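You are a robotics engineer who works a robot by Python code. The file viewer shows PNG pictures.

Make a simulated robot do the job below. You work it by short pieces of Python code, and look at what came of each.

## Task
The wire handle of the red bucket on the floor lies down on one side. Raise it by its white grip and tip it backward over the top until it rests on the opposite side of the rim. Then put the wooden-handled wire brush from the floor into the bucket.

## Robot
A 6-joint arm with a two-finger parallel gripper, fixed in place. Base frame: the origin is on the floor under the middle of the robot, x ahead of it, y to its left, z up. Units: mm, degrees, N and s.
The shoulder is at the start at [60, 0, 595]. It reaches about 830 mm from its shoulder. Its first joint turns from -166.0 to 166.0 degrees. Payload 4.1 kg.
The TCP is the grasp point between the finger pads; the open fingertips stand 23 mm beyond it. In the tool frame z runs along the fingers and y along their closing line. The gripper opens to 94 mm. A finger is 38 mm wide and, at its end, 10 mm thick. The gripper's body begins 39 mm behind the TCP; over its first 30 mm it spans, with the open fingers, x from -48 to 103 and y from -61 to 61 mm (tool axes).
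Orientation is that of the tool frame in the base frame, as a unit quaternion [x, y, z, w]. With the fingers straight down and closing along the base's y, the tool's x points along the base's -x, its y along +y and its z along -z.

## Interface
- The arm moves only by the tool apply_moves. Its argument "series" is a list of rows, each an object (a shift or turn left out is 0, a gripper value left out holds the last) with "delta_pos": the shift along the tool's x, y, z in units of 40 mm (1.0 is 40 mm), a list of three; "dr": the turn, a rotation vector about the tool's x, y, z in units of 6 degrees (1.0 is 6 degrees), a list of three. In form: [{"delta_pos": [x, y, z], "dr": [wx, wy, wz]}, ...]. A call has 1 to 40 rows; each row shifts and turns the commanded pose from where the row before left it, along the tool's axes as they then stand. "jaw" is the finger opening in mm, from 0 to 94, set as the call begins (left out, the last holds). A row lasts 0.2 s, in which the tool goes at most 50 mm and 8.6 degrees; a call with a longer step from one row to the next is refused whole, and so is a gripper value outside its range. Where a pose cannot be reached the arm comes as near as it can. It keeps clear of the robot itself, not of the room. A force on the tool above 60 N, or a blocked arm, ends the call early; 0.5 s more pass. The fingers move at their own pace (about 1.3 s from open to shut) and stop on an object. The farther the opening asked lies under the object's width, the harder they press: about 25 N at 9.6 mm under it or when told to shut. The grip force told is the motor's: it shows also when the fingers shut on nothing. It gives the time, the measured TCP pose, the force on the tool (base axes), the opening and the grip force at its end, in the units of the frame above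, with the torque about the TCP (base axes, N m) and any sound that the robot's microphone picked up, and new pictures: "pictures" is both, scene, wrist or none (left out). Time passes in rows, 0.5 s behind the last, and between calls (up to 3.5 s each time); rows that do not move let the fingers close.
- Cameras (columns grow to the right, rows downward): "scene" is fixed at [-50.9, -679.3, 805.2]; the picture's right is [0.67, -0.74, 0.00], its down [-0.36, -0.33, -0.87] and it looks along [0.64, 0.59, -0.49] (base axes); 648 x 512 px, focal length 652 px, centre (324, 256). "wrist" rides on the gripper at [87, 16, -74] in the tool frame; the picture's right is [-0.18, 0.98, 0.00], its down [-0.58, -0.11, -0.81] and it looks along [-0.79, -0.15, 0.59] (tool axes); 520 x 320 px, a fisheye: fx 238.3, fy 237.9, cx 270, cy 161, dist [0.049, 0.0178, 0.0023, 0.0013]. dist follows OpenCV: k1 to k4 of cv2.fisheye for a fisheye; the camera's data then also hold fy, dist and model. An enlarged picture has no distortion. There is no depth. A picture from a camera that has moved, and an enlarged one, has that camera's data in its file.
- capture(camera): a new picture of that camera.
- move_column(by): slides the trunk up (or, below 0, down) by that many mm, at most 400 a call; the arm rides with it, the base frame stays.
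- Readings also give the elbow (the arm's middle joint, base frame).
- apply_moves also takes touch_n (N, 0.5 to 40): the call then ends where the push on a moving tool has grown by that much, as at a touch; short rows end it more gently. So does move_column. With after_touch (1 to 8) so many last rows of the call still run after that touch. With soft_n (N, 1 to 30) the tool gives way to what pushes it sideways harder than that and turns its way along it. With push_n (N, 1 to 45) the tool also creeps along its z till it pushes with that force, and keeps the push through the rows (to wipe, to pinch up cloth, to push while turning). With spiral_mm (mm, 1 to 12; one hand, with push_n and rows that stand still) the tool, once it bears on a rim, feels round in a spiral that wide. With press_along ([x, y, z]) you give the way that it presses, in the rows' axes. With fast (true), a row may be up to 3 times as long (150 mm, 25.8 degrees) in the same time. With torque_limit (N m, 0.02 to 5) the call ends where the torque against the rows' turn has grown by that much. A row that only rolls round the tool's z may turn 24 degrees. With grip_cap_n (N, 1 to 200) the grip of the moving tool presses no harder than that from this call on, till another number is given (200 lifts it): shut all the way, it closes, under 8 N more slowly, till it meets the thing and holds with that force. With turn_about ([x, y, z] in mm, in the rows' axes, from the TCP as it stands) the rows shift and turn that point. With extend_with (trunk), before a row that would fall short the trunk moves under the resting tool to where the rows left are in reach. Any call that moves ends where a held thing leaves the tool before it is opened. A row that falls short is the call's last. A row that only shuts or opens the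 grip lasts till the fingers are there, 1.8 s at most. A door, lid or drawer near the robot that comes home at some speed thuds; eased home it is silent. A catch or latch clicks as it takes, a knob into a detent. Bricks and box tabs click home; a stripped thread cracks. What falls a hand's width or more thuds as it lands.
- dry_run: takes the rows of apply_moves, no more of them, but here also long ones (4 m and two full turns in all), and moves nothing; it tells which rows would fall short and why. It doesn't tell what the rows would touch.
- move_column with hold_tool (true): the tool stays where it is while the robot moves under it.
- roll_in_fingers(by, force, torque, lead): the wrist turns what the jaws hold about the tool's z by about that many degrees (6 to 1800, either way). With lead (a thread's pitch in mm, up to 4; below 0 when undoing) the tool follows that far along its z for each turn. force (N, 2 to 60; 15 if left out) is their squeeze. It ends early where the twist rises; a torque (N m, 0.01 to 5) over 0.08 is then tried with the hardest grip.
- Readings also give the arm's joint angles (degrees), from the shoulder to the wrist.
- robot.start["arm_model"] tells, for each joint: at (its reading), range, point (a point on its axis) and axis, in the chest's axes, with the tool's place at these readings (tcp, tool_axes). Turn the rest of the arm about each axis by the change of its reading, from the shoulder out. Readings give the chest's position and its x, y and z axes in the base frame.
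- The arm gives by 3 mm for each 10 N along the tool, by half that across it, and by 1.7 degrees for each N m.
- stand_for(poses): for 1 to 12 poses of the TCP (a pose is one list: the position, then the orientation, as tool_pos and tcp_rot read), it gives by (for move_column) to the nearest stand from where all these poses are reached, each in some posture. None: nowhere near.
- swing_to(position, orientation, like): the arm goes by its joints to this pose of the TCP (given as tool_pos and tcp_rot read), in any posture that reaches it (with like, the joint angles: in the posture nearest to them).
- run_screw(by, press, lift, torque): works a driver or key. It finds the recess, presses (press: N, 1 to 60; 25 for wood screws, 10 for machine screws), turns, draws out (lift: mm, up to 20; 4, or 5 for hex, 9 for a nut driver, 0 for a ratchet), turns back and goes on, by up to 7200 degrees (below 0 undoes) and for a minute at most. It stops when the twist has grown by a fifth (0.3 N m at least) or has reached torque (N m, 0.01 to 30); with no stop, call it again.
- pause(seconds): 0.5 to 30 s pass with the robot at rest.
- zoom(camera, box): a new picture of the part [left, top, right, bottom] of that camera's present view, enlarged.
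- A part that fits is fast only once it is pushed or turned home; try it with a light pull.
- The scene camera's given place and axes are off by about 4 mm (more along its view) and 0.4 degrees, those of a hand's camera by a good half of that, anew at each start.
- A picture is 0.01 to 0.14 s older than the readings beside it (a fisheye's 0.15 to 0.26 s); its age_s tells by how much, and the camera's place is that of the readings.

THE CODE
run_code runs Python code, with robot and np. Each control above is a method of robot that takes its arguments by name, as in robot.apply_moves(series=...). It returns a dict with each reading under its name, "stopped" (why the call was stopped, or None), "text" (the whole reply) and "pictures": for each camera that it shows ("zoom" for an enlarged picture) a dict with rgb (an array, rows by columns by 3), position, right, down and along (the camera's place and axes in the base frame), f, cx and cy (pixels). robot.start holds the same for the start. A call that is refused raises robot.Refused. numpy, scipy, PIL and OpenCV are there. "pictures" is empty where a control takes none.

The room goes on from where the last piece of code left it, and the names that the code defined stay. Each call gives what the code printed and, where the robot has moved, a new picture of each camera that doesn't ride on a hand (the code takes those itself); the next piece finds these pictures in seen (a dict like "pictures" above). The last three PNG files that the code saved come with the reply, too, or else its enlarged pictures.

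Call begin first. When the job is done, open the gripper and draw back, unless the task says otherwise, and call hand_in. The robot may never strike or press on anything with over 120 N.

Request:
begin()

```text
The code runs in /workdir/runs/start0.
clock: 0.0
tool_pos: [475.7, -139.7, 535.4]
tcp_rot: [0.0, 1.0, 0.0, 0.0]
wrist_force: [-0.1, 0.4, 0.1]
torque: [0.0, -0.01, 0.0]
opening: 93.9
finger_force: 0.1
joint angles: [18.6, 20.2, 0.0, 104.7, 0.0, 55.1, -18.6]
elbow: [194.4, -42.8, 876.3]
trunk travel left (down, up): [-25.0, 565.0]
chest position: [0.7, -0.1, 595.2]
chest axes: [[1.0, 0.0002, 0.0], [-0.0002, 1.0, 0.0], [0.0, 0.0, 1.0]]
at 0 s; pictures: scene
```

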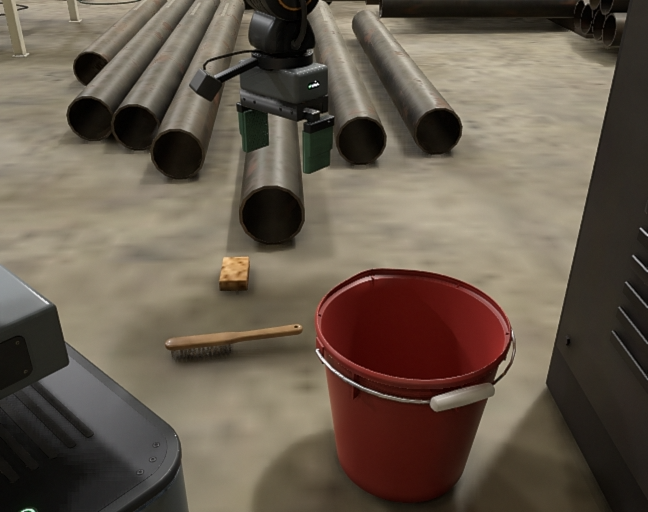

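```python
from PIL import Image
import json
print({k:(v if k!='pictures' else None) for k,v in robot.start.items()})
w=robot.capture(camera='wrist')
print(w['text'])
p=w['pictures']['wrist']
print({k:v for k,v in p.items() if k!='rgb'})
Image.fromarray(p['rgb']).resize((1040,640),Image.LANCZOS).save('w0.png')
z=robot.zoom(camera='scene',box=[290,240,550,512])
Image.fromarray(z['pictures']['zoom']['rgb']).save('z0.png')
print({k:v for k,v in z['pictures']['zoom'].items() if k!='rgb'}, z['pictures']['zoom']['rgb'].shape)
z2=robot.zoom(camera='scene',box=[150,240,330,380])
Image.fromarray(z2['pictures']['zoom']['rgb']).save('z1.png')
```

```text
{'stopped': None, 'text': 'clock: 0.0\ntool_pos: [475.7, -139.7, 535.4]\ntcp_rot: [0.0, 1.0, 0.0, 0.0]\nwrist_force: [-0.1, 0.4, 0.1]\ntorque: [0.0, -0.01, 0.0]\nopening: 93.9\nfinger_force: 0.1\njoint angles: [18.6, 20.2, 0.0, 104.7, 0.0, 55.1, -18.6]\nelbow: [194.4, -42.8, 876.3]\ntrunk travel left (down, up): [-25.0, 565.0]\nchest position: [0.7, -0.1, 595.2]\nchest axes: [[1.0, 0.0002, 0.0], [-0.0002, 1.0, 0.0], [0.0, 0.0, 1.0]]', 'clock': 0.0, 'tool_pos': [475.7, -139.7, 535.4], 'tcp_rot': [0.0, 1.0, 0.0, 0.0], 'wrist_force': [-0.1, 0.4, 0.1], 'torque': [0.0, -0.01, 0.0], 'opening': 93.9, 'finger_force': 0.1, 'joint angles': [18.6, 20.2, 0.0, 104.7, 0.0, 55.1, -18.6], 'elbow': [194.4, -42.8, 876.3], 'trunk travel left (down, up)': [-25.0, 565.0], 'chest position': [0.7, -0.1, 595.2], 'chest axes': [[1.0, 0.0002, 0.0], [-0.0002, 1.0, 0.0], [0.0, 0.0, 1.0]], 'pictures': None, 'arm_model': {'at': [18.6, 20.22, 0.0, 104.65, 0.0, 55.12, -18.62], 'range': [[-164.0, 164.0], [-84.0, 118.0], [0.0, 0.0], [2.0, 147.0], [-164.0, 164.0], [-115.0, 115.0], [-172.0, 172.0]], 'point': [[60.0, 0.0, -160.8], [60.0, 0.0, 0.1], [90.7, -10.3, 87.9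], [194.5, -45.3, 280.5], [297.9, -80.1, 248.6], [476.0, -140.0, 117.6], [476.0, -140.0, 47.6]], 'axis': [[0.0, 0.0, -1.0], [0.319, 0.9478, 0.0], [0.0, 0.0, 0.0], [0.319, 0.9478, 0.0], [0.7776, -0.2617, -0.5718], [0.3189, 0.9478, 0.0], [0.0, 0.0, -1.0]], 'slides': [False, False, False, False, False, False, False], 'tcp': [476.0, -140.0, -59.4], 'tool_axes': [[-1.0, -0.0003, 0.0], [-0.0003, 1.0, 0.0], [0.0, 0.0, -1.0]]}}
taken
{'position': array([ 390.6, -123.7,  609.6]), 'right': array([ 0.1843,  0.9829, -0.0028]), 'down': array([ 0.581 , -0.1067,  0.8068]), 'along': array([ 0.7927, -0.1503, -0.5908]), 'f': 238.3, 'cx': 270.0, 'cy': 161.0, 'fy': 237.9, 'dist': array([0.049 , 0.0178, 0.0023, 0.0013]), 'model': 'fisheye', 'age_s': 0.201}
{'position': array([ -50.9, -679.3,  805.2]), 'right': array([ 0.6744, -0.7383,  0.    ]), 'down': array([-0.3623, -0.3309, -0.8714]), 'along': array([ 0.6434,  0.5877, -0.4906]), 'f': 1227.3, 'cx': 143.3, 'cy': 30.1, 'age_s': 0.104} (512, 648, 3)
at 0 s; pictures: w0.png, z0.png, z1.png
```

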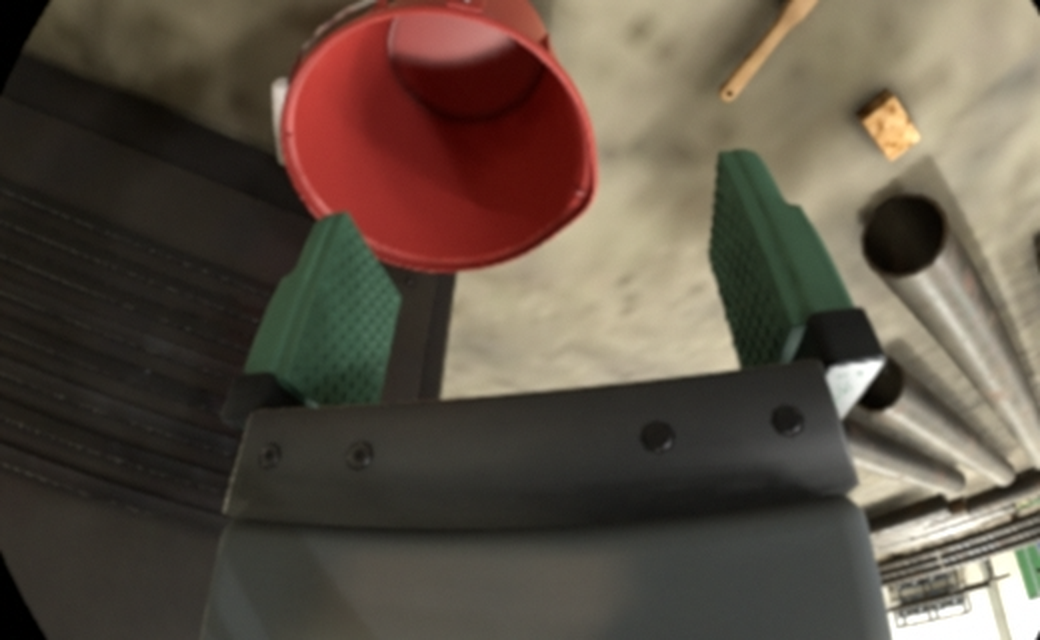

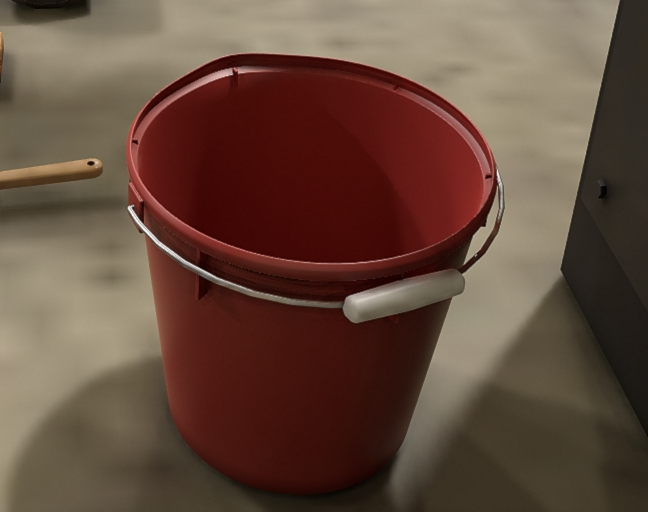

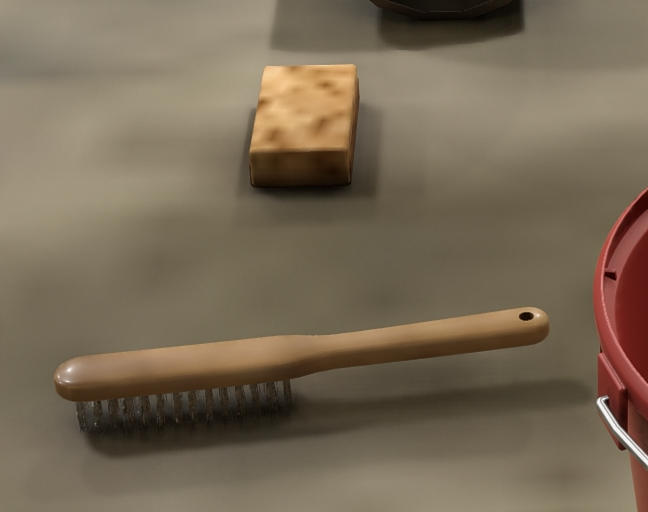

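```python
import cv2
from scipy.spatial.transform import Rotation as R
from scipy.optimize import least_squares
def ray(cam,u,v):
    if cam.get('model')=='fisheye':
        K=np.array([[cam['f'],0,cam['cx']],[0,cam['fy'],cam['cy']],[0,0,1.]])
        xd=(u-cam['cx'])/cam['f']; yd=(v-cam['cy'])/cam['fy']
        td=np.hypot(xd,yd); k=cam['dist']; t=td
        for i in range(30):
            t=td/(1+k[0]*t**2+k[1]*t**4+k[2]*t**6+k[3]*t**8)
        s=np.sin(t)/max(td,1e-9)
        d=np.array([xd*s,yd*s,np.cos(t)])
    else:
        d=np.array([(u-cam['cx'])/cam['f'],(v-cam['cy'])/cam['f'],1.])
    d=d[0]*np.array(cam['right'])+d[1]*np.array(cam['down'])+d[2]*np.array(cam['along'])
    return np.array(cam['position'],float),d/np.linalg.norm(d)
def proj(cam,P):
    P=np.atleast_2d(P)-np.array(cam['position'])
    x=P@np.array(cam['right']);y=P@np.array(cam['down']);z=P@np.array(cam['along'])
    if cam.get('model')=='fisheye':
        r=np.hypot(x,y);t=np.arctan2(r,z);k=cam['dist']
        td=t*(1+k[0]*t**2+k[1]*t**4+k[2]*t**6+k[3]*t**8)
        return np.c_[cam['cx']+cam['f']*td*x/r,cam['cy']+cam['fy']*td*y/r]
    return np.c_[cam['cx']+cam['f']*x/z,cam['cy']+cam['f']*y/z]
def atz(cam,u,v,z):
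    o,d=ray(cam,u,v); return o+d*(z-o[2])/d[2]
def tri(obs):
    A=np.zeros((3,3));b=np.zeros(3);rs=[]
    for cam,u,v in obs:
        o,d=ray(cam,u,v);M=np.eye(3)-np.outer(d,d);A+=M;b+=M@o;rs.append((o,M))
    X=np.linalg.solve(A,b)
    return X,[round(float(np.linalg.norm(M@(X-o))),1) for o,M in rs]
np.set_printoptions(precision=1,suppress=True)
W0=p;Z0=z['pictures']['zoom'];Z1=z2['pictures']['zoom'];S0=robot.start['pictures']['scene']
print('brush hole',tri([(W0,729/2,94/2),(Z1,526,316)]))
print('grip far end',tri([(W0,283/2,163/2),(Z0,462,281)]))
print('grip near end',tri([(W0,280/2,80/2),(Z0,347,309)]))
print('sponge',tri([(W0,890/2,128/2),(Z1,305,108)]))
for zz in (240,260,280):
    print(zz,[atz(Z0,u,v,zz) for u,v in [(128,155),(497,178),(250,54),(330,266)]])
print(atz(Z1,60,380,35),atz(Z0,300,493,0), atz(S0,547,385,0),atz(S0,620,511,0))
```

```text
brush hole (array([687.6,  63.2,  59.4]), [4.8, 4.8])
grip far end (array([ 573.2, -406.4,  249.1]), [3.6, 3.6])
grip near end (array([ 497. , -364.1,  248.1]), [2.7, 2.7])
sponge (array([751.1, 318.2,  60.6]), [5.3, 5.3])
240 [array([ 532.7, -129.8,  240. ]), array([ 702.7, -361.4,  240. ]), array([ 723. , -103.5,  240. ]), array([ 530. , -325.6,  240. ])]
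260 [array([ 512. , -149.2,  260. ]), array([ 676. , -372.6,  260. ]), array([ 695.6, -123.9,  260. ]), array([ 509.4, -338.2,  260. ])]
280 [array([ 491.4, -168.7,  280. ]), array([ 649.3, -383.9,  280. ]), array([ 668.2, -144.3,  280. ]), array([ 488.9, -350.7,  280. ])]
[495.  232.8  35. ] [ 531.8 -317.     0. ] [ 923.6 -351.7    0. ] [ 731.5 -560.1    0. ]
at 0 s; pictures: none, as the robot has not moved
```

```python
state={'r':robot.start}
def pose():
    r=state['r']; return np.array(r['tool_pos'],float),R.from_quat(r['tcp_rot'])
def rows_for(poses,p0=None,R0=None,step=40,astep=7.5):
    if p0 is None: p0,R0=pose()
    rows=[]
    for p1,R1 in poses:
        p1=np.array(p1,float)
        rv=(R0.inv()*R1).as_rotvec()
        n=int(max(1,np.ceil(np.linalg.norm(p1-p0)/step-1e-6),np.ceil(np.degrees(np.linalg.norm(rv))/astep-1e-6)))
        pc,Rc=p0,R0
        for i in range(1,n+1):
            pn=p0+(p1-p0)*i/n;Rn=R0*R.from_rotvec(rv*i/n)
            rows.append({'delta_pos':[float(x) for x in Rc.inv().apply(pn-pc)/40],'dr':[float(x) for x in np.degrees((Rc.inv()*Rn).as_rotvec())/6]})
            pc,Rc=pn,Rn
        p0,R0=p1,R1
    return rows
def brief(r):
    print('t',r.get('clock'),'pos',r['tool_pos'],'q',r['tcp_rot'],'F',r['wrist_force'],'T',r['torque'],'open',r['opening'],'ff',r['finger_force'],'J',r['joint angles'],'stopped',r['stopped'])
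    known=('clock','tool_pos','tcp_rot','wrist_force','torque','opening','finger_force','joint angles','elbow','trunk travel','chest')
    for l in r['text'].split('\n'):
        if not l.startswith(known): print('   >',l)
ZERO={'delta_pos':[0,0,0],'dr':[0,0,0]}
def go(poses,step=30,astep=6,still=2,**kw):
    rows=rows_for(poses,step=step,astep=astep)+[ZERO]*still
    assert len(rows)<=40,len(rows)
    r=robot.apply_moves(series=rows,**kw);state['r']=r;brief(r);return r
def dry(poses,**kw):
    r=robot.dry_run(series=rows_for(poses,**kw));print(r['text']);return r
def frame(x,z):
    z=np.array(z,float);z/=np.linalg.norm(z);x=np.array(x,float);x=x-z*(x@z);x/=np.linalg.norm(x)
    return R.from_matrix(np.c_[x,np.cross(z,x),z])
def wshot(name,s=2):
    p=robot.capture(camera='wrist')['pictures']['wrist']
    Image.fromarray(p['rgb']).resize((520*s,320*s),Image.LANCZOS).save(name+'.png');return p
def zshot(cam,box,name):
    p=robot.zoom(camera=cam,box=box)['pictures']['zoom']
    Image.fromarray(p['rgb']).save(name+'.png');return p
a=np.array([0.875,-0.485,0]);a/=np.linalg.norm(a);n=np.cross([0,0,1],a);UP=np.array([0,0,1.])
G=np.array([535,-385,249.])
tgt=(G-70*a+130*UP,frame(-a,-UP))
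dry([tgt])
go([tgt])
W1=wshot('w1')
```

```text
every row is in reach
t 2.4 pos [472.9, -351.4, 377.4] q [0.252, 0.968, 0.0, -0.002] F [-0.7, -0.1, 0.4] T [0.01, 0.01, 0.06] open 93.9 ff 0.0 J [40.3, 52.6, 0.0, 79.8, 0.0, 47.8, -11.2] stopped None
   > mean force: [0.33, -0.72, -0.43]
   > joints allow a turn about the tool's z of: [180.0, -160.0]
at 2 s; pictures: scene, w1.png
```

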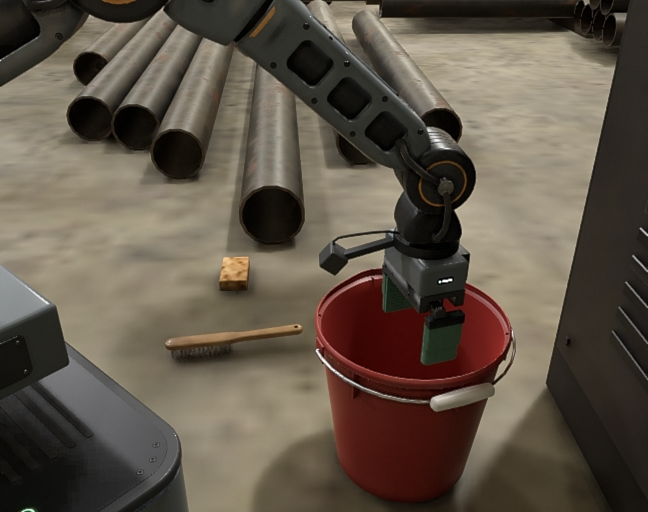

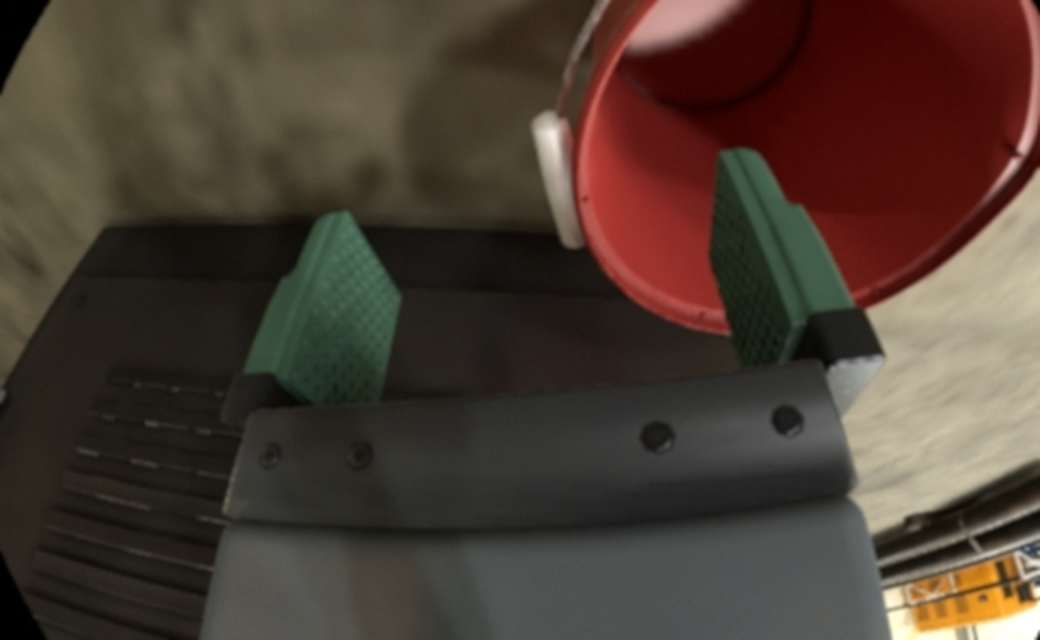

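```python
ZW1=zshot('wrist',[230,20,350,140],'zw1')
ZS1=zshot('scene',[410,320,530,420],'zs1')
ZS2=zshot('scene',[300,320,410,420],'zs2')
for q in (ZW1,ZS1,ZS2): print({k:v for k,v in q.items() if k!='rgb'},q['rgb'].shape)
```

```text
{'position': array([ 405.9, -295. ,  452.1]), 'right': array([0.6, 0.8, 0. ]), 'down': array([ 0.5, -0.4,  0.8]), 'along': array([ 0.6, -0.5, -0.6]), 'f': 877.3, 'cx': 172.9, 'cy': 597.4, 'age_s': 0.21} (520, 520, 3)
{'position': array([ -50.9, -679.3,  805.2]), 'right': array([ 0.7, -0.7,  0. ]), 'down': array([-0.4, -0.3, -0.9]), 'along': array([ 0.6,  0.6, -0.5]), 'f': 3338.3, 'cx': -423.5, 'cy': -327.7, 'age_s': 0.113} (512, 648, 3)
{'position': array([ -50.9, -679.3,  805.2]), 'right': array([ 0.7, -0.7,  0. ]), 'down': array([-0.4, -0.3, -0.9]), 'along': array([ 0.6,  0.6, -0.5]), 'f': 3338.3, 'cx': 165.3, 'cy': -327.7, 'age_s': 0.113} (512, 648, 3)
at 2 s; pictures: zw1.png, zs1.png, zs2.png
```

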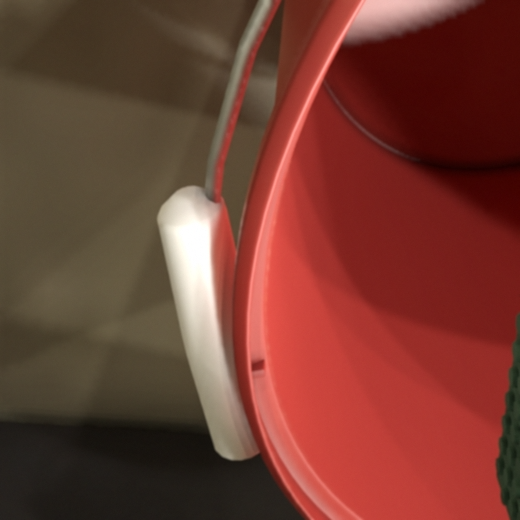

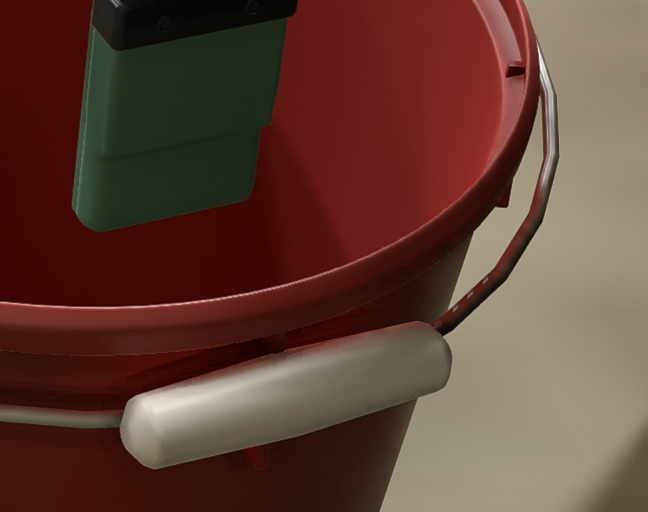

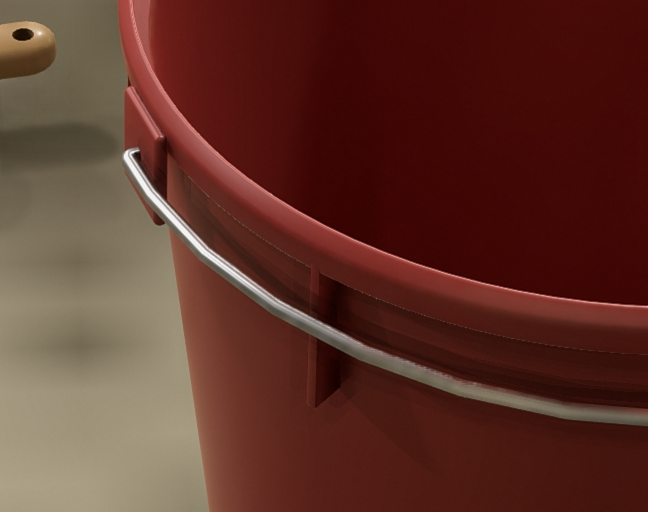

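```python
print(atz(S0,180,440,280),atz(S0,180,440,200),atz(S0,60,310,500),atz(S0,60,310,600))
def tilt_frame(x,phi=0,beta=0):
    # phi: fingers lean toward n ; beta: fingers lean toward a
    phi,beta=np.radians([phi,beta])
    z=np.cos(beta)*(np.sin(phi)*n-np.cos(phi)*UP)+np.sin(beta)*a
    return frame(x,z)
tgt=(np.array([440,-175,430.]),tilt_frame(-a,0,-15))
dry([tgt]);go([tgt])
W2=wshot('w2')
ZW2=zshot('wrist',[150,0,400,200],'zw2')
```

```text
[ 228.8 -210.5  280. ] [ 271.4 -139.1  200. ] [ 133.7 -213.3  500. ] [  73.2 -366.   600. ]
every row is in reach
t 4.2 pos [439.6, -175.4, 432.4] q [0.246, 0.961, 0.032, -0.123] F [-1.3, 0.4, -1.1] T [-0.02, 0.02, 0.03] open 93.9 ff 0.0 J [25.1, 35.2, 0.0, 102.7, 1.1, 56.7, 2.8] stopped None
   > mean force: [0.1, 1.18, 0.44]
   > joints allow a turn about the tool's z of: [170.0, -170.0]
at 4 s; pictures: scene, w2.png, zw2.png
```

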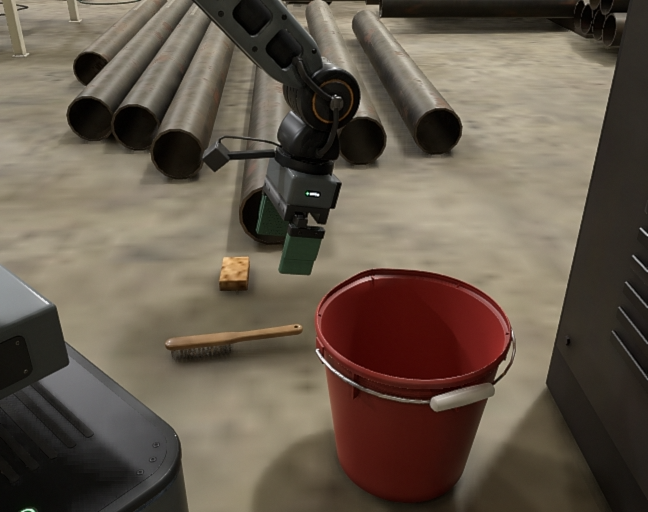

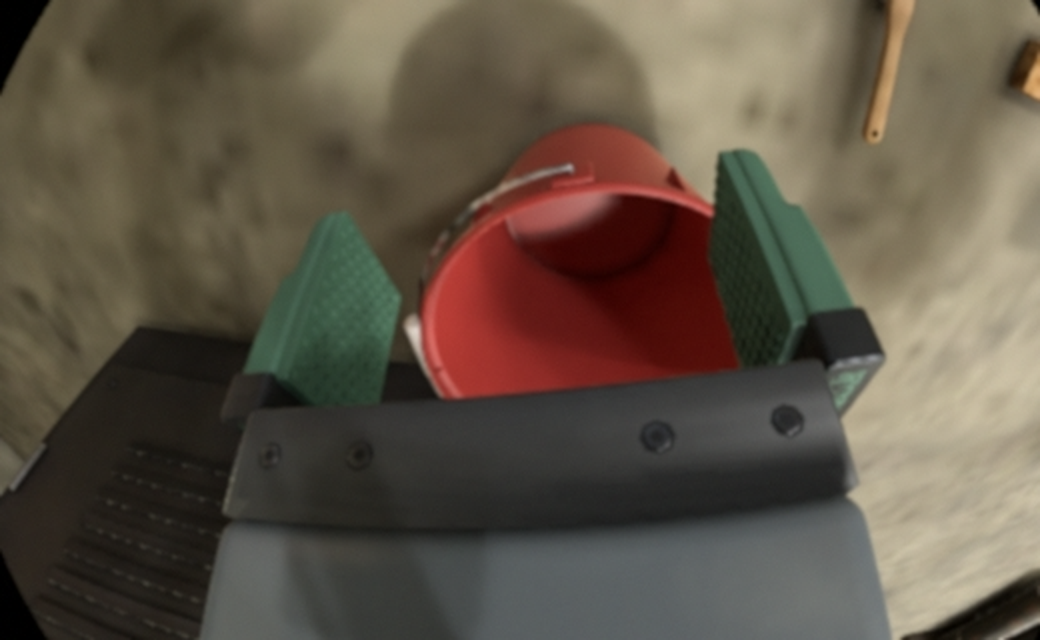

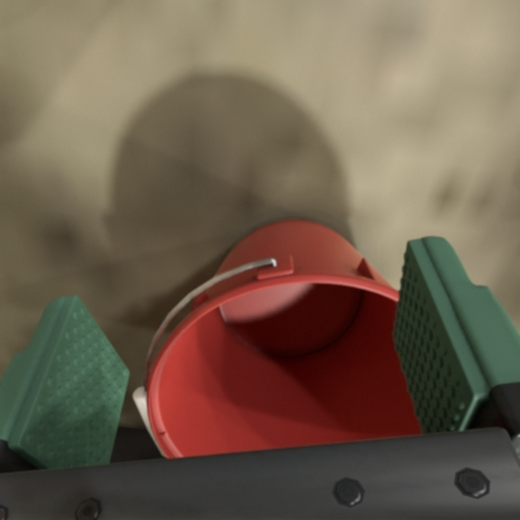

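```python
ZW2b=zshot('wrist',[250,55,330,125],'zw2b')
tgt=(np.array([600,-240,480.]),tilt_frame(-a,0,-15))
dry([tgt]);go([tgt])
W3=wshot('w3')
ZW3=zshot('wrist',[130,0,410,220],'zw3')
```

```text
every row is in reach
t 6.1 pos [600.9, -239.7, 478.5] q [0.248, 0.96, 0.033, -0.128] F [0.3, -0.4, 0.1] T [0.02, -0.01, 0.01] open 93.9 ff 0.1 J [24.3, 66.4, 0.0, 36.1, 1.3, 92.7, 4.6] stopped None
   > mean force: [-0.05, -0.29, 0.62]
   > joints allow a turn about the tool's z of: [160.0, -170.0]
at 6 s; pictures: scene, zw2b.png, w3.png, zw3.png
```

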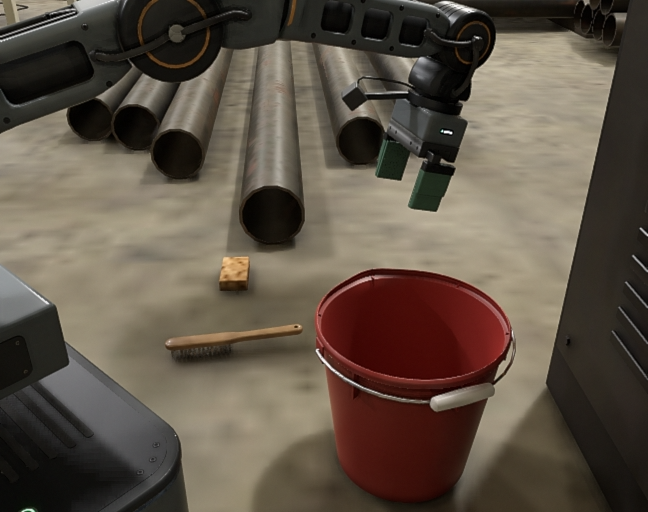

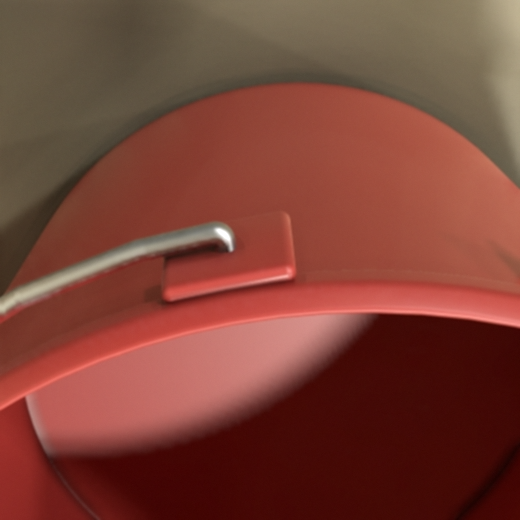

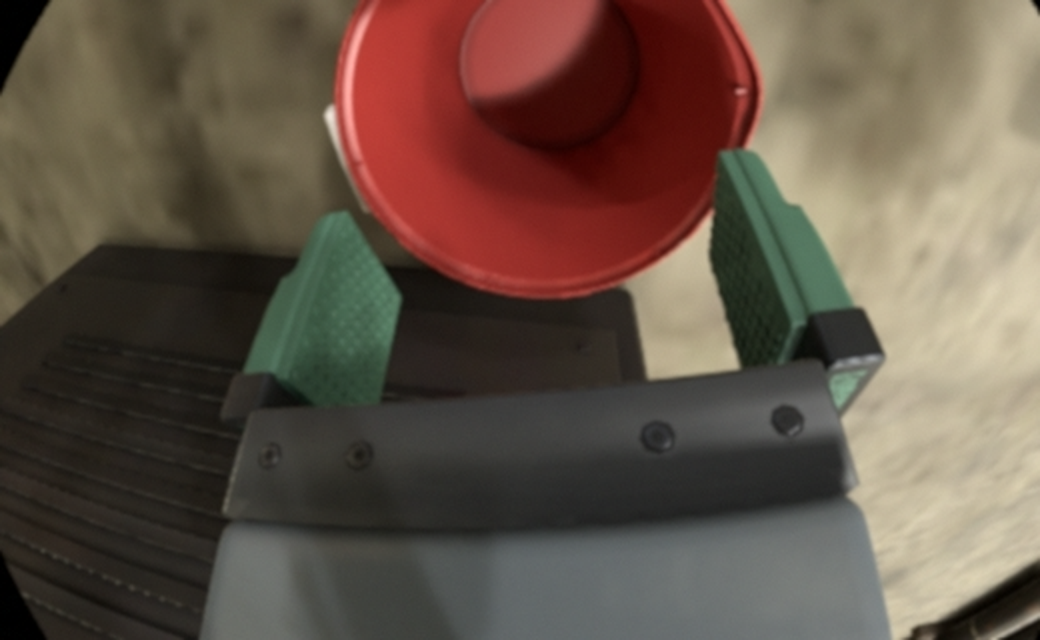

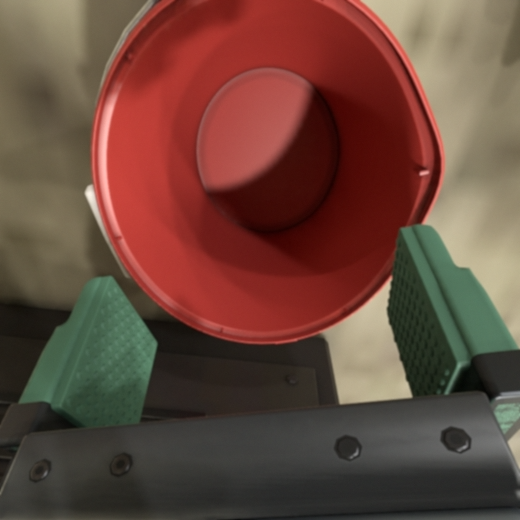

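```python
print('rib grip',tri([(ZW1,257,366),(W2,438/2,369/2),(ZW3,117,237),(W0,290/2,133/2)]))
print('rib spout',tri([(ZW3,423,170),(W1,1012/2,150/2),(Z0,235,75),(W0,580/2,195/2)]))
print('pivot near',tri([(ZW2b,226,236),(ZS2,131,156)]))
print('grip near end',tri([(ZW1,190,203),(ZS1,138,430)]))
print('grip far end',tri([(ZW1,243,445),(ZS1,438,355)]))
def redmask(c):
    im=c['rgb'].astype(float)
    m=((im[...,0]>1.6*im[...,1])&(im[...,0]>35)&(im[...,0]>1.6*im[...,2])).astype(np.uint8)
    nl,lab,st,_=cv2.connectedComponentsWithStats(m)
    k=1+np.argmax(st[1:,4]);m=(lab==k).astype(np.uint8)
    cs,_=cv2.findContours(m,cv2.RETR_EXTERNAL,cv2.CHAIN_APPROX_NONE)
    return max(cs,key=len)[:,0,:].astype(float)
pts={}
c=redmask(ZW3); pts['ZW3']=(ZW3,c[((c[:,1]>100)&(c[:,0]<380))|((c[:,1]<70)&(c[:,1]>3)&(c[:,0]>340))][::6])
c=redmask(Z0); pts['Z0']=(Z0,c[(c[:,1]<150)&((c[:,0]>330)|(c[:,0]<160))][::4])
c=redmask(W0); pts['W0']=(W0,c[(c[:,1]>40)&((c[:,0]<155)|((c[:,0]>195)&(c[:,0]<255)))][::3])
c=redmask(W1); pts['W1']=(W1,c[(c[:,1]>125)&(c[:,0]<355)][::3])
def res(x,ret=False):
    out=[]
    for k,(cam,P) in pts.items():
        X=np.array([atz(cam,u,v,x[2]) for u,v in P])
        r=np.hypot(X[:,0]-x[0],X[:,1]-x[1])-x[3]
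        if ret: print(k,len(r),r.mean().round(1),r.std().round(1))
        out+=list(r)
    return np.array(out)
s=least_squares(res,[590,-245,270,140],loss='soft_l1');print(s.x);res(s.x,True)
rim=s.x
```

```text
rib grip (array([ 543.3, -378.1,  256.4]), [1.1, 1.0, 1.3, 2.5])
rib spout (array([ 665.5, -137.8,  256.1]), [0.0, 6.2, 5.2, 6.7])
pivot near (array([ 473.4, -189.3,  252.7]), [1.1, 1.1])
grip near end (array([ 496.5, -364.8,  247.6]), [0.8, 0.8])
grip far end (array([ 571.6, -403.6,  245.7]), [0.5, 0.5])
[ 603.9 -258.7  268.2  138. ]
ZW3 83 -0.1 1.7
Z0 58 -0.1 4.6
W0 42 1.9 4.3
W1 22 0.9 0.7
at 6 s; pictures: none, as the robot has not moved
```

```python
ang=np.radians(-27.4);a=np.array([np.cos(ang),np.sin(ang),0]);n=np.cross(UP,a)
C=np.array([604,-258,0.])
def B(aa,nn,zz): return C+aa*a+nn*n+zz*UP
def toB(P): P=np.array(P)-C; return np.stack([P@a,P@n,P[...,2]],-1)
r=robot.move_column(by=-25,hold_tool=True);state['r']=r;brief(r);print(r['trunk travel left (down, up)'])
for beta in (10,15,20,25):
  for phi,P in ((50,B(0,-125,275)),(-45,B(0,150,255)),(-45,B(0,125,275))):
    Rt=tilt_frame(-a,phi,beta);wc=P-177*Rt.apply([0,0,1])
    print(beta,phi,np.linalg.norm(wc-[60,0,570]).round())
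tgt=(B(-45,160,365),tilt_frame(-a,-10,5))
dry([tgt]);go([tgt],still=3)
W4=wshot('w4')
ZW4=zshot('wrist',[180,0,360,170],'zw4')
```

```text
t 7.3 pos [601.0, -239.7, 478.9] q [0.248, 0.96, 0.033, -0.127] F [-0.3, 0.3, 0.6] T [0.01, 0.0, -0.03] open 93.9 ff 0.0 J [24.3, 65.3, 0.0, 33.6, 1.3, 96.2, 4.7] stopped None
[0.0, 590.0]
10 50 645.0
10 -45 670.0
10 -45 654.0
15 50 631.0
15 -45 657.0
15 -45 641.0
20 50 618.0
20 -45 644.0
20 -45 628.0
25 50 605.0
25 -45 632.0
25 -45 615.0
every row is in reach
t 9.3 pos [637.4, -93.9, 364.8] q [0.233, 0.968, -0.095, 0.022] F [-0.3, 0.5, 0.4] T [-0.01, -0.01, 0.02] open 93.9 ff 0.0 J [5.9, 58.0, 0.0, 67.2, -13.7, 54.4, 29.2] stopped None
   > mean force: [0.41, 0.01, -0.52]
   > joints allow a turn about the tool's z of: [140.0, -200.0]
at 9 s; pictures: scene, w4.png, zw4.png
```

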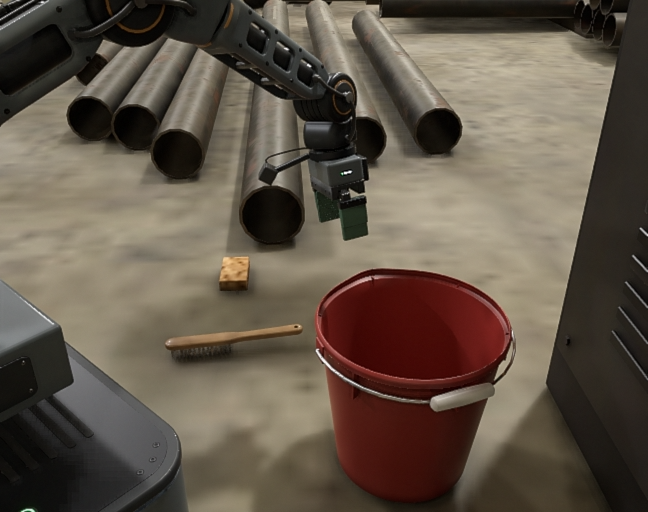

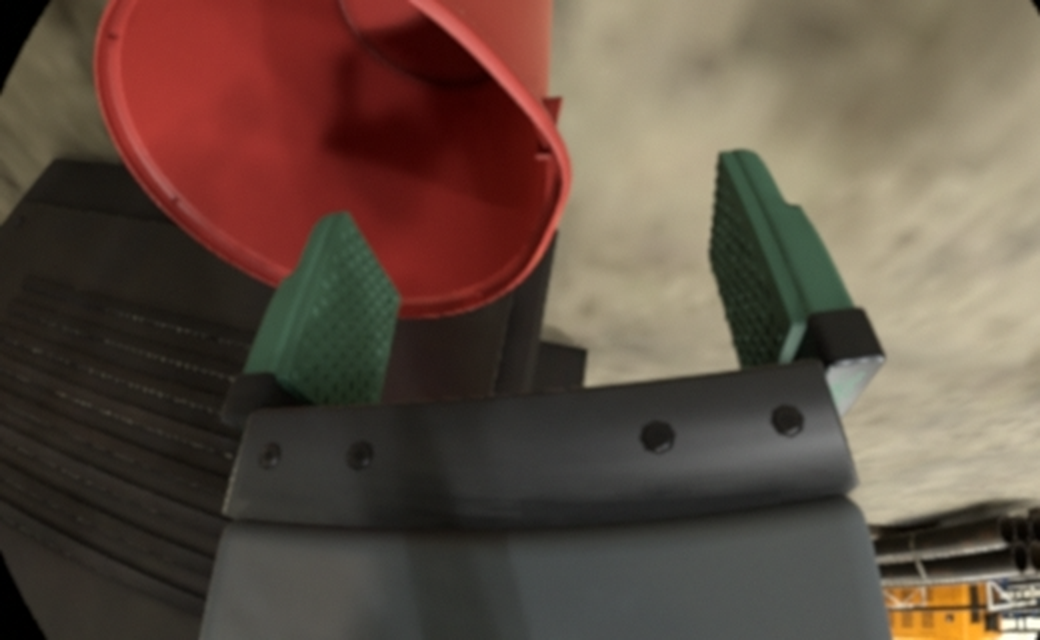

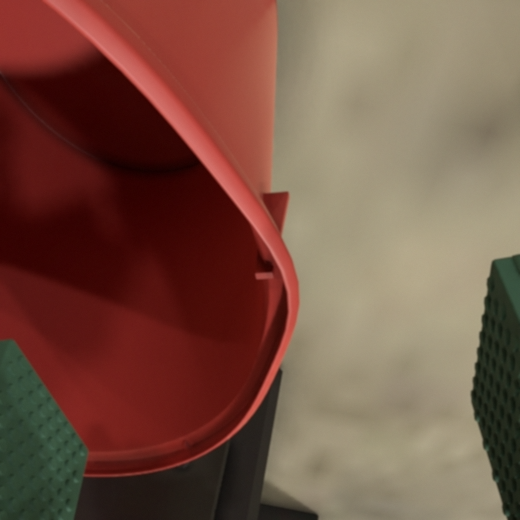

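```python
print('rib spout',toB(tri([(ZW3,423,171),(ZW4,265,275),(W1,1014/2,153/2)])[0]),tri([(ZW3,423,171),(ZW4,265,275),(W1,1014/2,153/2)])[1])
print('rib grip',toB(tri([(ZW1,257,366),(W4,113/2,36/2),(ZW3,117,237)])[0]),tri([(ZW1,257,366),(W4,113/2,36/2),(ZW3,117,237)])[1])
c=redmask(ZW4);c=c[(c[:,1]>235)&(c[:,0]>100)&(c[:,0]>280)|(c[:,1]>400)&(c[:,0]>100)][::12]
for zz in (262,268):
    X=toB(np.array([atz(ZW4,u,v,zz) for u,v in c]));print(zz);print(np.c_[X[:,:2],np.hypot(X[:,0],X[:,1])].T)
c=redmask(ZW3);c=c[(c[:,0]>380)][::12]
X=toB(np.array([atz(ZW3,u,v,265) for u,v in c]));print(np.c_[X[:,:2],np.hypot(X[:,0],X[:,1])].T)
t1=(B(-30,0,420),tilt_frame(-a,10,15))
t2=(B(-25,-150,350),tilt_frame(-a,35,15))
dry([t1,t2]);go([t1,t2],still=3)
W5=wshot('w5')
```

```text
rib spout [  1.4 135.  252.8] [1.2, 2.1, 1.9]
rib grip [ -45.4 -121.9  262.3] [33.6, 75.5, 44.0]
262
[[151.4 149.5 147.5 145.6 142.6 138.4 134.3 129.2 123.3 116.6 109.1 100.2
   89.2  79.   69.5  34.7  27.8  21.3  15.1   9.2   3.5  -1.9  -7.2 -12.3
  -17.2]
 [ -0.2   9.2  18.4  27.4  36.7  46.2  55.3  64.6  73.8  82.9  91.8 100.7
  109.7 116.9 122.7 138.7 141.8 144.3 146.3 147.5 148.2 148.2 147.9 146.8
  145.5]
 [151.4 149.7 148.7 148.2 147.2 145.9 145.3 144.5 143.7 143.  142.6 142.1
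  141.4 141.1 141.1 142.9 144.5 145.9 147.1 147.8 148.3 148.2 148.  147.3
  146.5]]
268
[[140.8 138.9 137.1 135.2 132.3 128.2 124.3 119.5 113.7 107.2 100.1  91.5
   80.9  71.1  61.9  28.3  21.7  15.4   9.5   3.8  -1.7  -7.  -12.  -16.9
  -21.6]
 [  6.7  15.7  24.6  33.2  42.2  51.3  60.1  69.   77.9  86.7  95.3 103.9
  112.5 119.5 125.1 140.4 143.4 145.9 147.8 149.  149.7 149.7 149.3 148.3
  147. ]
 [141.  139.8 139.2 139.3 138.8 138.1 138.1 138.  137.8 137.9 138.2 138.4
  138.5 139.  139.6 143.3 145.1 146.7 148.1 149.  149.7 149.8 149.8 149.3
  148.6]]
[[ 92.9  82.   70.1  58.9  48.3  38.3  37.7  36.2  27.2  18.6  10.    1.6
   -6.8 -15.3 -23.5 -31.7 -39.8 -47.4 -55.  -62.3 -69.5 -76.7 -83.6 -90.7]
 [101.2 110.2 110.8 112.2 113.6 116.6 126.4 135.9 139.9 143.8 145.9 147.3
  147.1 144.7 142.4 138.9 134.7 131.4 127.5 123.7 119.4 114.6 110.  103.6]
 [137.3 137.3 131.1 126.8 123.4 122.7 131.9 140.7 142.6 145.  146.3 147.3
  147.2 145.5 144.4 142.4 140.4 139.7 138.8 138.5 138.2 137.9 138.1 137.7]]
every row is in reach
t 12.4 pos [513.4, -381.6, 349.9] q [0.262, 0.91, 0.26, 0.191] F [-0.5, 0.6, 0.2] T [0.03, -0.01, 0.01] open 93.9 ff 0.0 J [50.6, 63.6, 0.0, 65.7, 45.4, 59.0, -45.7] stopped None
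   > mean force: [-0.12, -0.23, 0.12]
   > joints allow a turn about the tool's z of: [210.0, -120.0]
at 12 s; pictures: scene, w5.png
```

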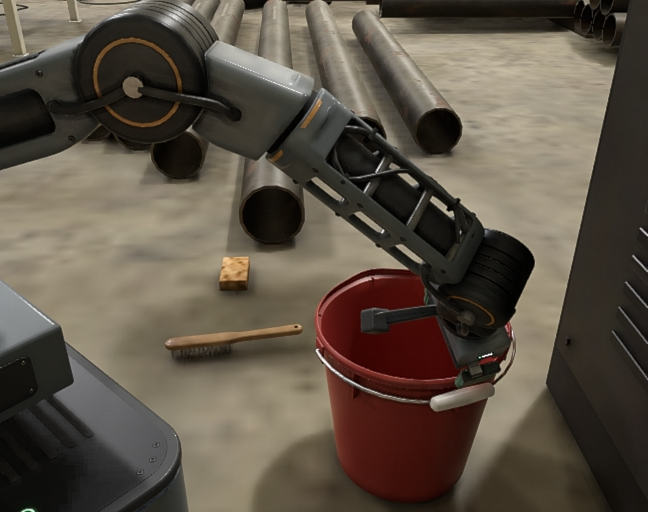

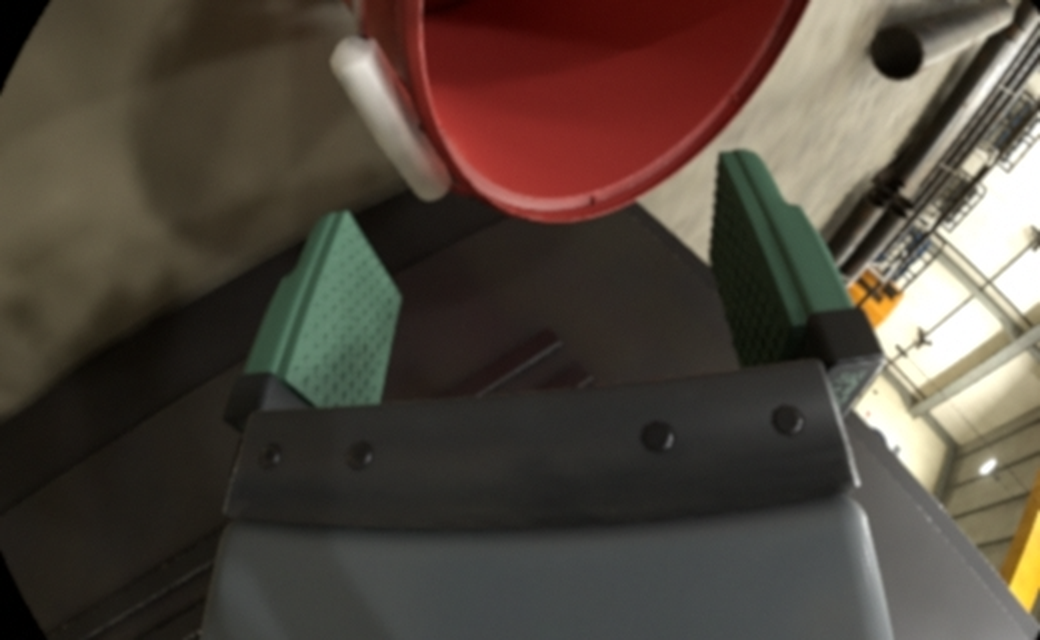

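```python
ZW5=zshot('wrist',[150,0,260,110],'zw5')
def whitemask(c,thr):
    im=c['rgb'].astype(float)
    return im
def draw(cam,name,items,s=1):
    im=cv2.resize(cam['rgb'],None,fx=s,fy=s,interpolation=cv2.INTER_CUBIC).copy()
    for P,col in items:
        for u,v in proj(cam,P):
            if np.isfinite(u) and abs(u)<5000 and abs(v)<5000: cv2.circle(im,(int(round((u+.5)*s-.5)),int(round((v+.5)*s-.5))),1,col,-1)
    Image.fromarray(im).save(name+'.png')
def gripmodel(nn,zz,a0=-43,a1=43,rad=9):
    t=np.linspace(0,2*np.pi,24)
    return np.array([B(aa,nn+rad*np.cos(x),zz+rad*np.sin(x)) for aa in (a0,0,a1) for x in t])
t=np.linspace(0,2*np.pi,200);RIM=np.array([B(138*np.cos(x),138*np.sin(x),266) for x in t])
items=[(gripmodel(-144,246.6),(0,255,0)),(RIM,(0,255,255))]
draw(ZW5,'d5',items,2);draw(ZW1,'d1',items,2);draw(ZS1,'ds',items,1)
```

```text
at 12 s; pictures: d5.png, d1.png, ds.png
```

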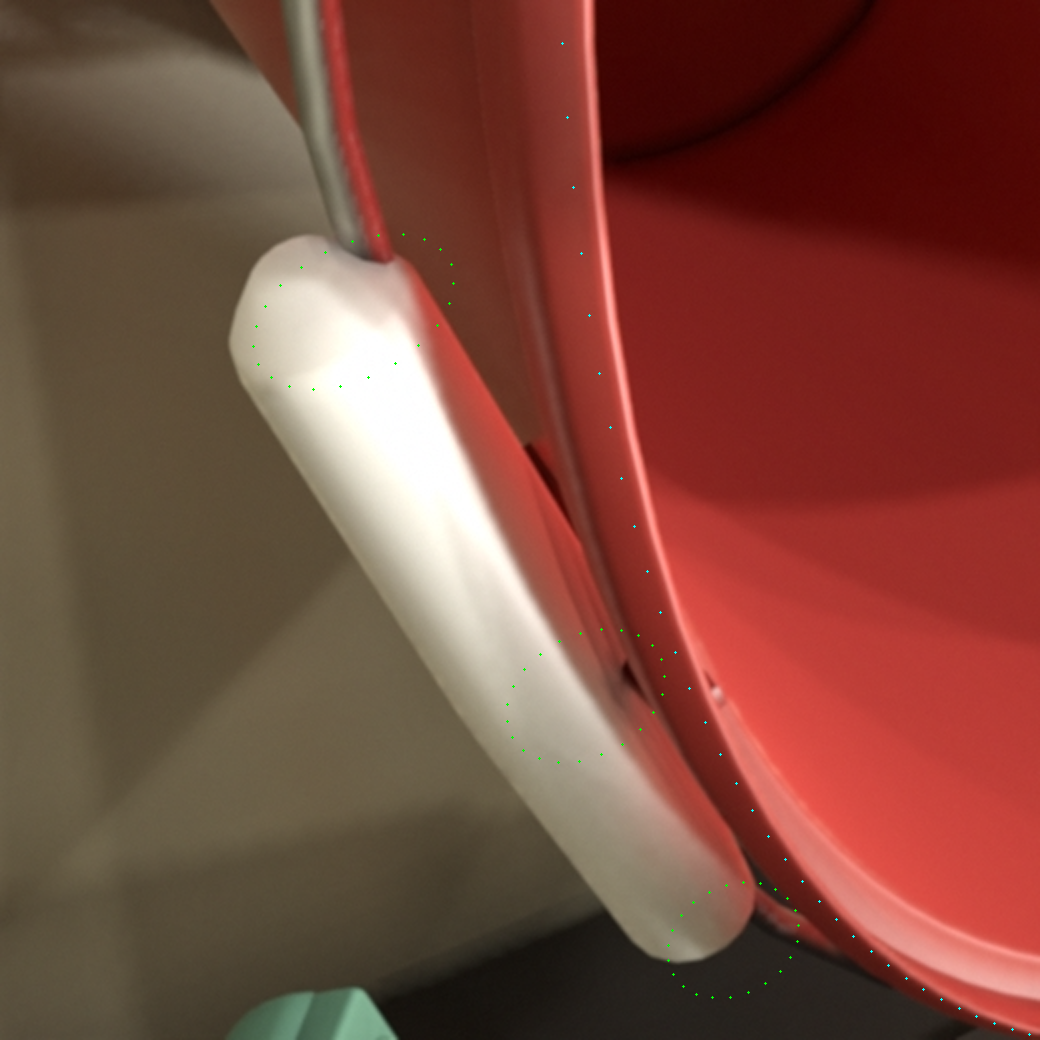

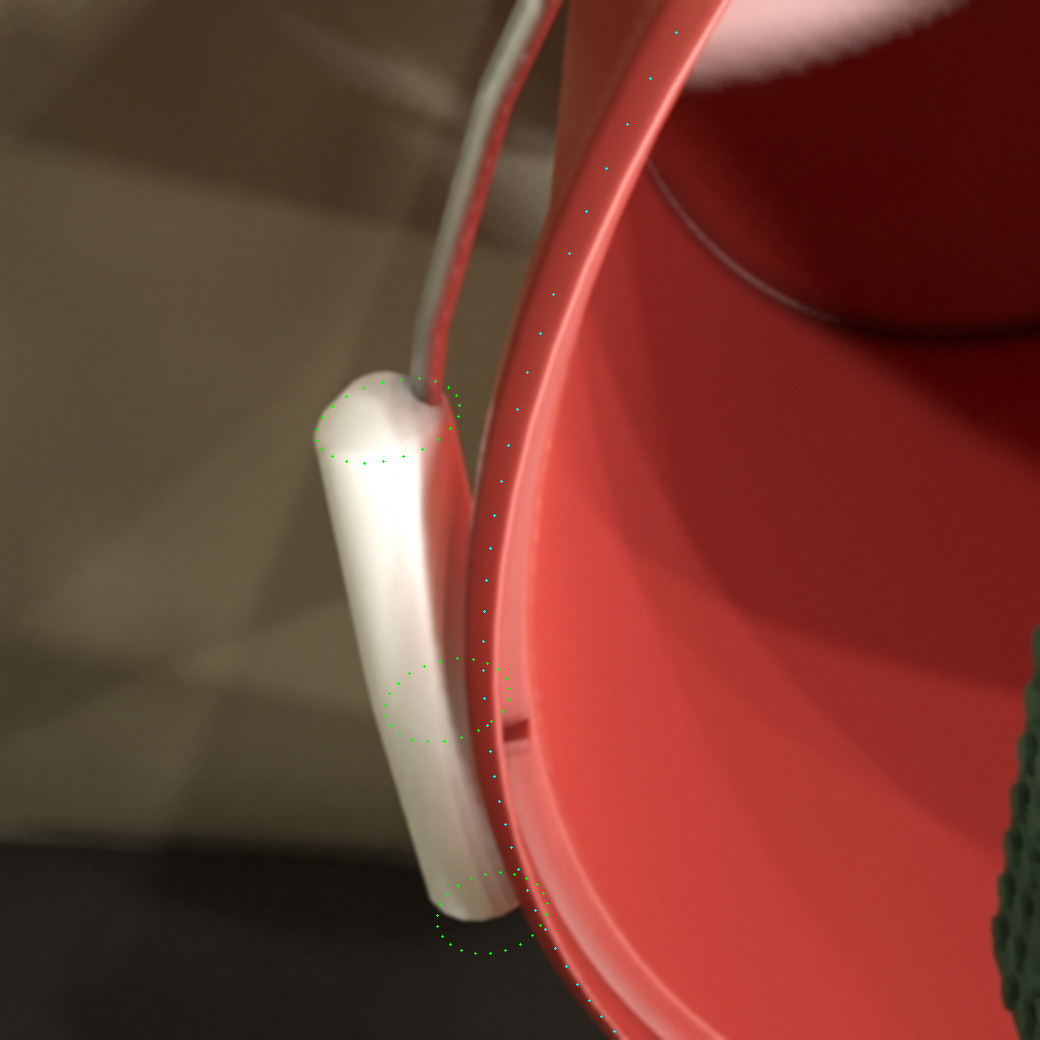

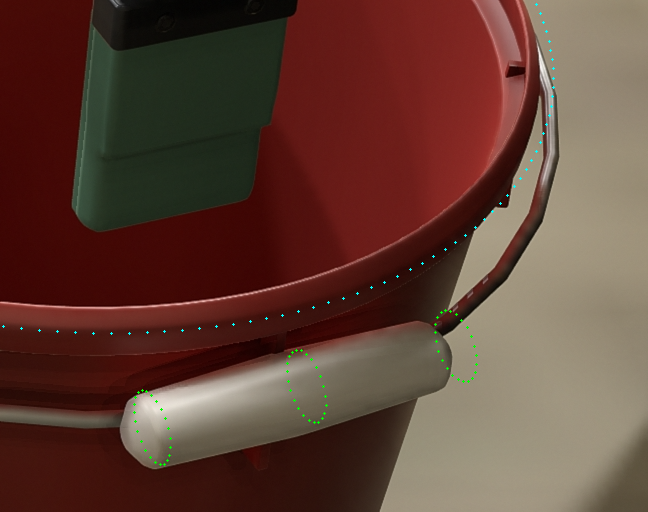

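```python
BETA=20
def dm(phi):
    p=np.radians(phi);return np.sin(p)*n-np.cos(p)*UP, np.cos(p)*n+np.sin(p)*UP
def tcp_for(Gn,Gz,phi,dd,mm,aa):
    d,m=dm(phi)
    return B(aa,Gn,Gz)-dd*d-mm*m, tilt_frame(-a,phi,BETA)
JAW=60
contact=tcp_for(-145.5,244,45,14,-JAW/2+9.5,-15)
d45,m45=dm(45)
below=(contact[0]-11*UP,contact[1])
pre=(below[0]-45*d45,contact[1])
dry([pre,below])
go([pre],step=20,astep=4,still=4,jaw=JAW)
print(toB(pose()[0]),toB(pre[0]))
W6=wshot('w6')
ZW6=zshot('wrist',[160,20,340,200],'zw6')
draw(ZW6,'zw6',[(gripmodel(-145.5,244,-44,38,9.5),(0,255,0))],2)
```

```text
every row is in reach
t 14.1 pos [511.5, -404.8, 289.8] q [0.28, 0.87, 0.326, 0.244] F [0.2, -0.2, 0.5] T [0.05, -0.06, -0.02] open 60.1 ff 0.0 J [54.5, 77.5, 0.0, 53.4, 56.0, 63.9, -51.8] stopped None
   > mean force: [0.0, -0.16, 0.19]
   > joints allow a turn about the tool's z of: [220.0, -120.0]
[ -14.6 -172.9  289.8] [ -15.  -172.7  289.2]
at 14 s; pictures: scene, w6.png, zw6.png
```

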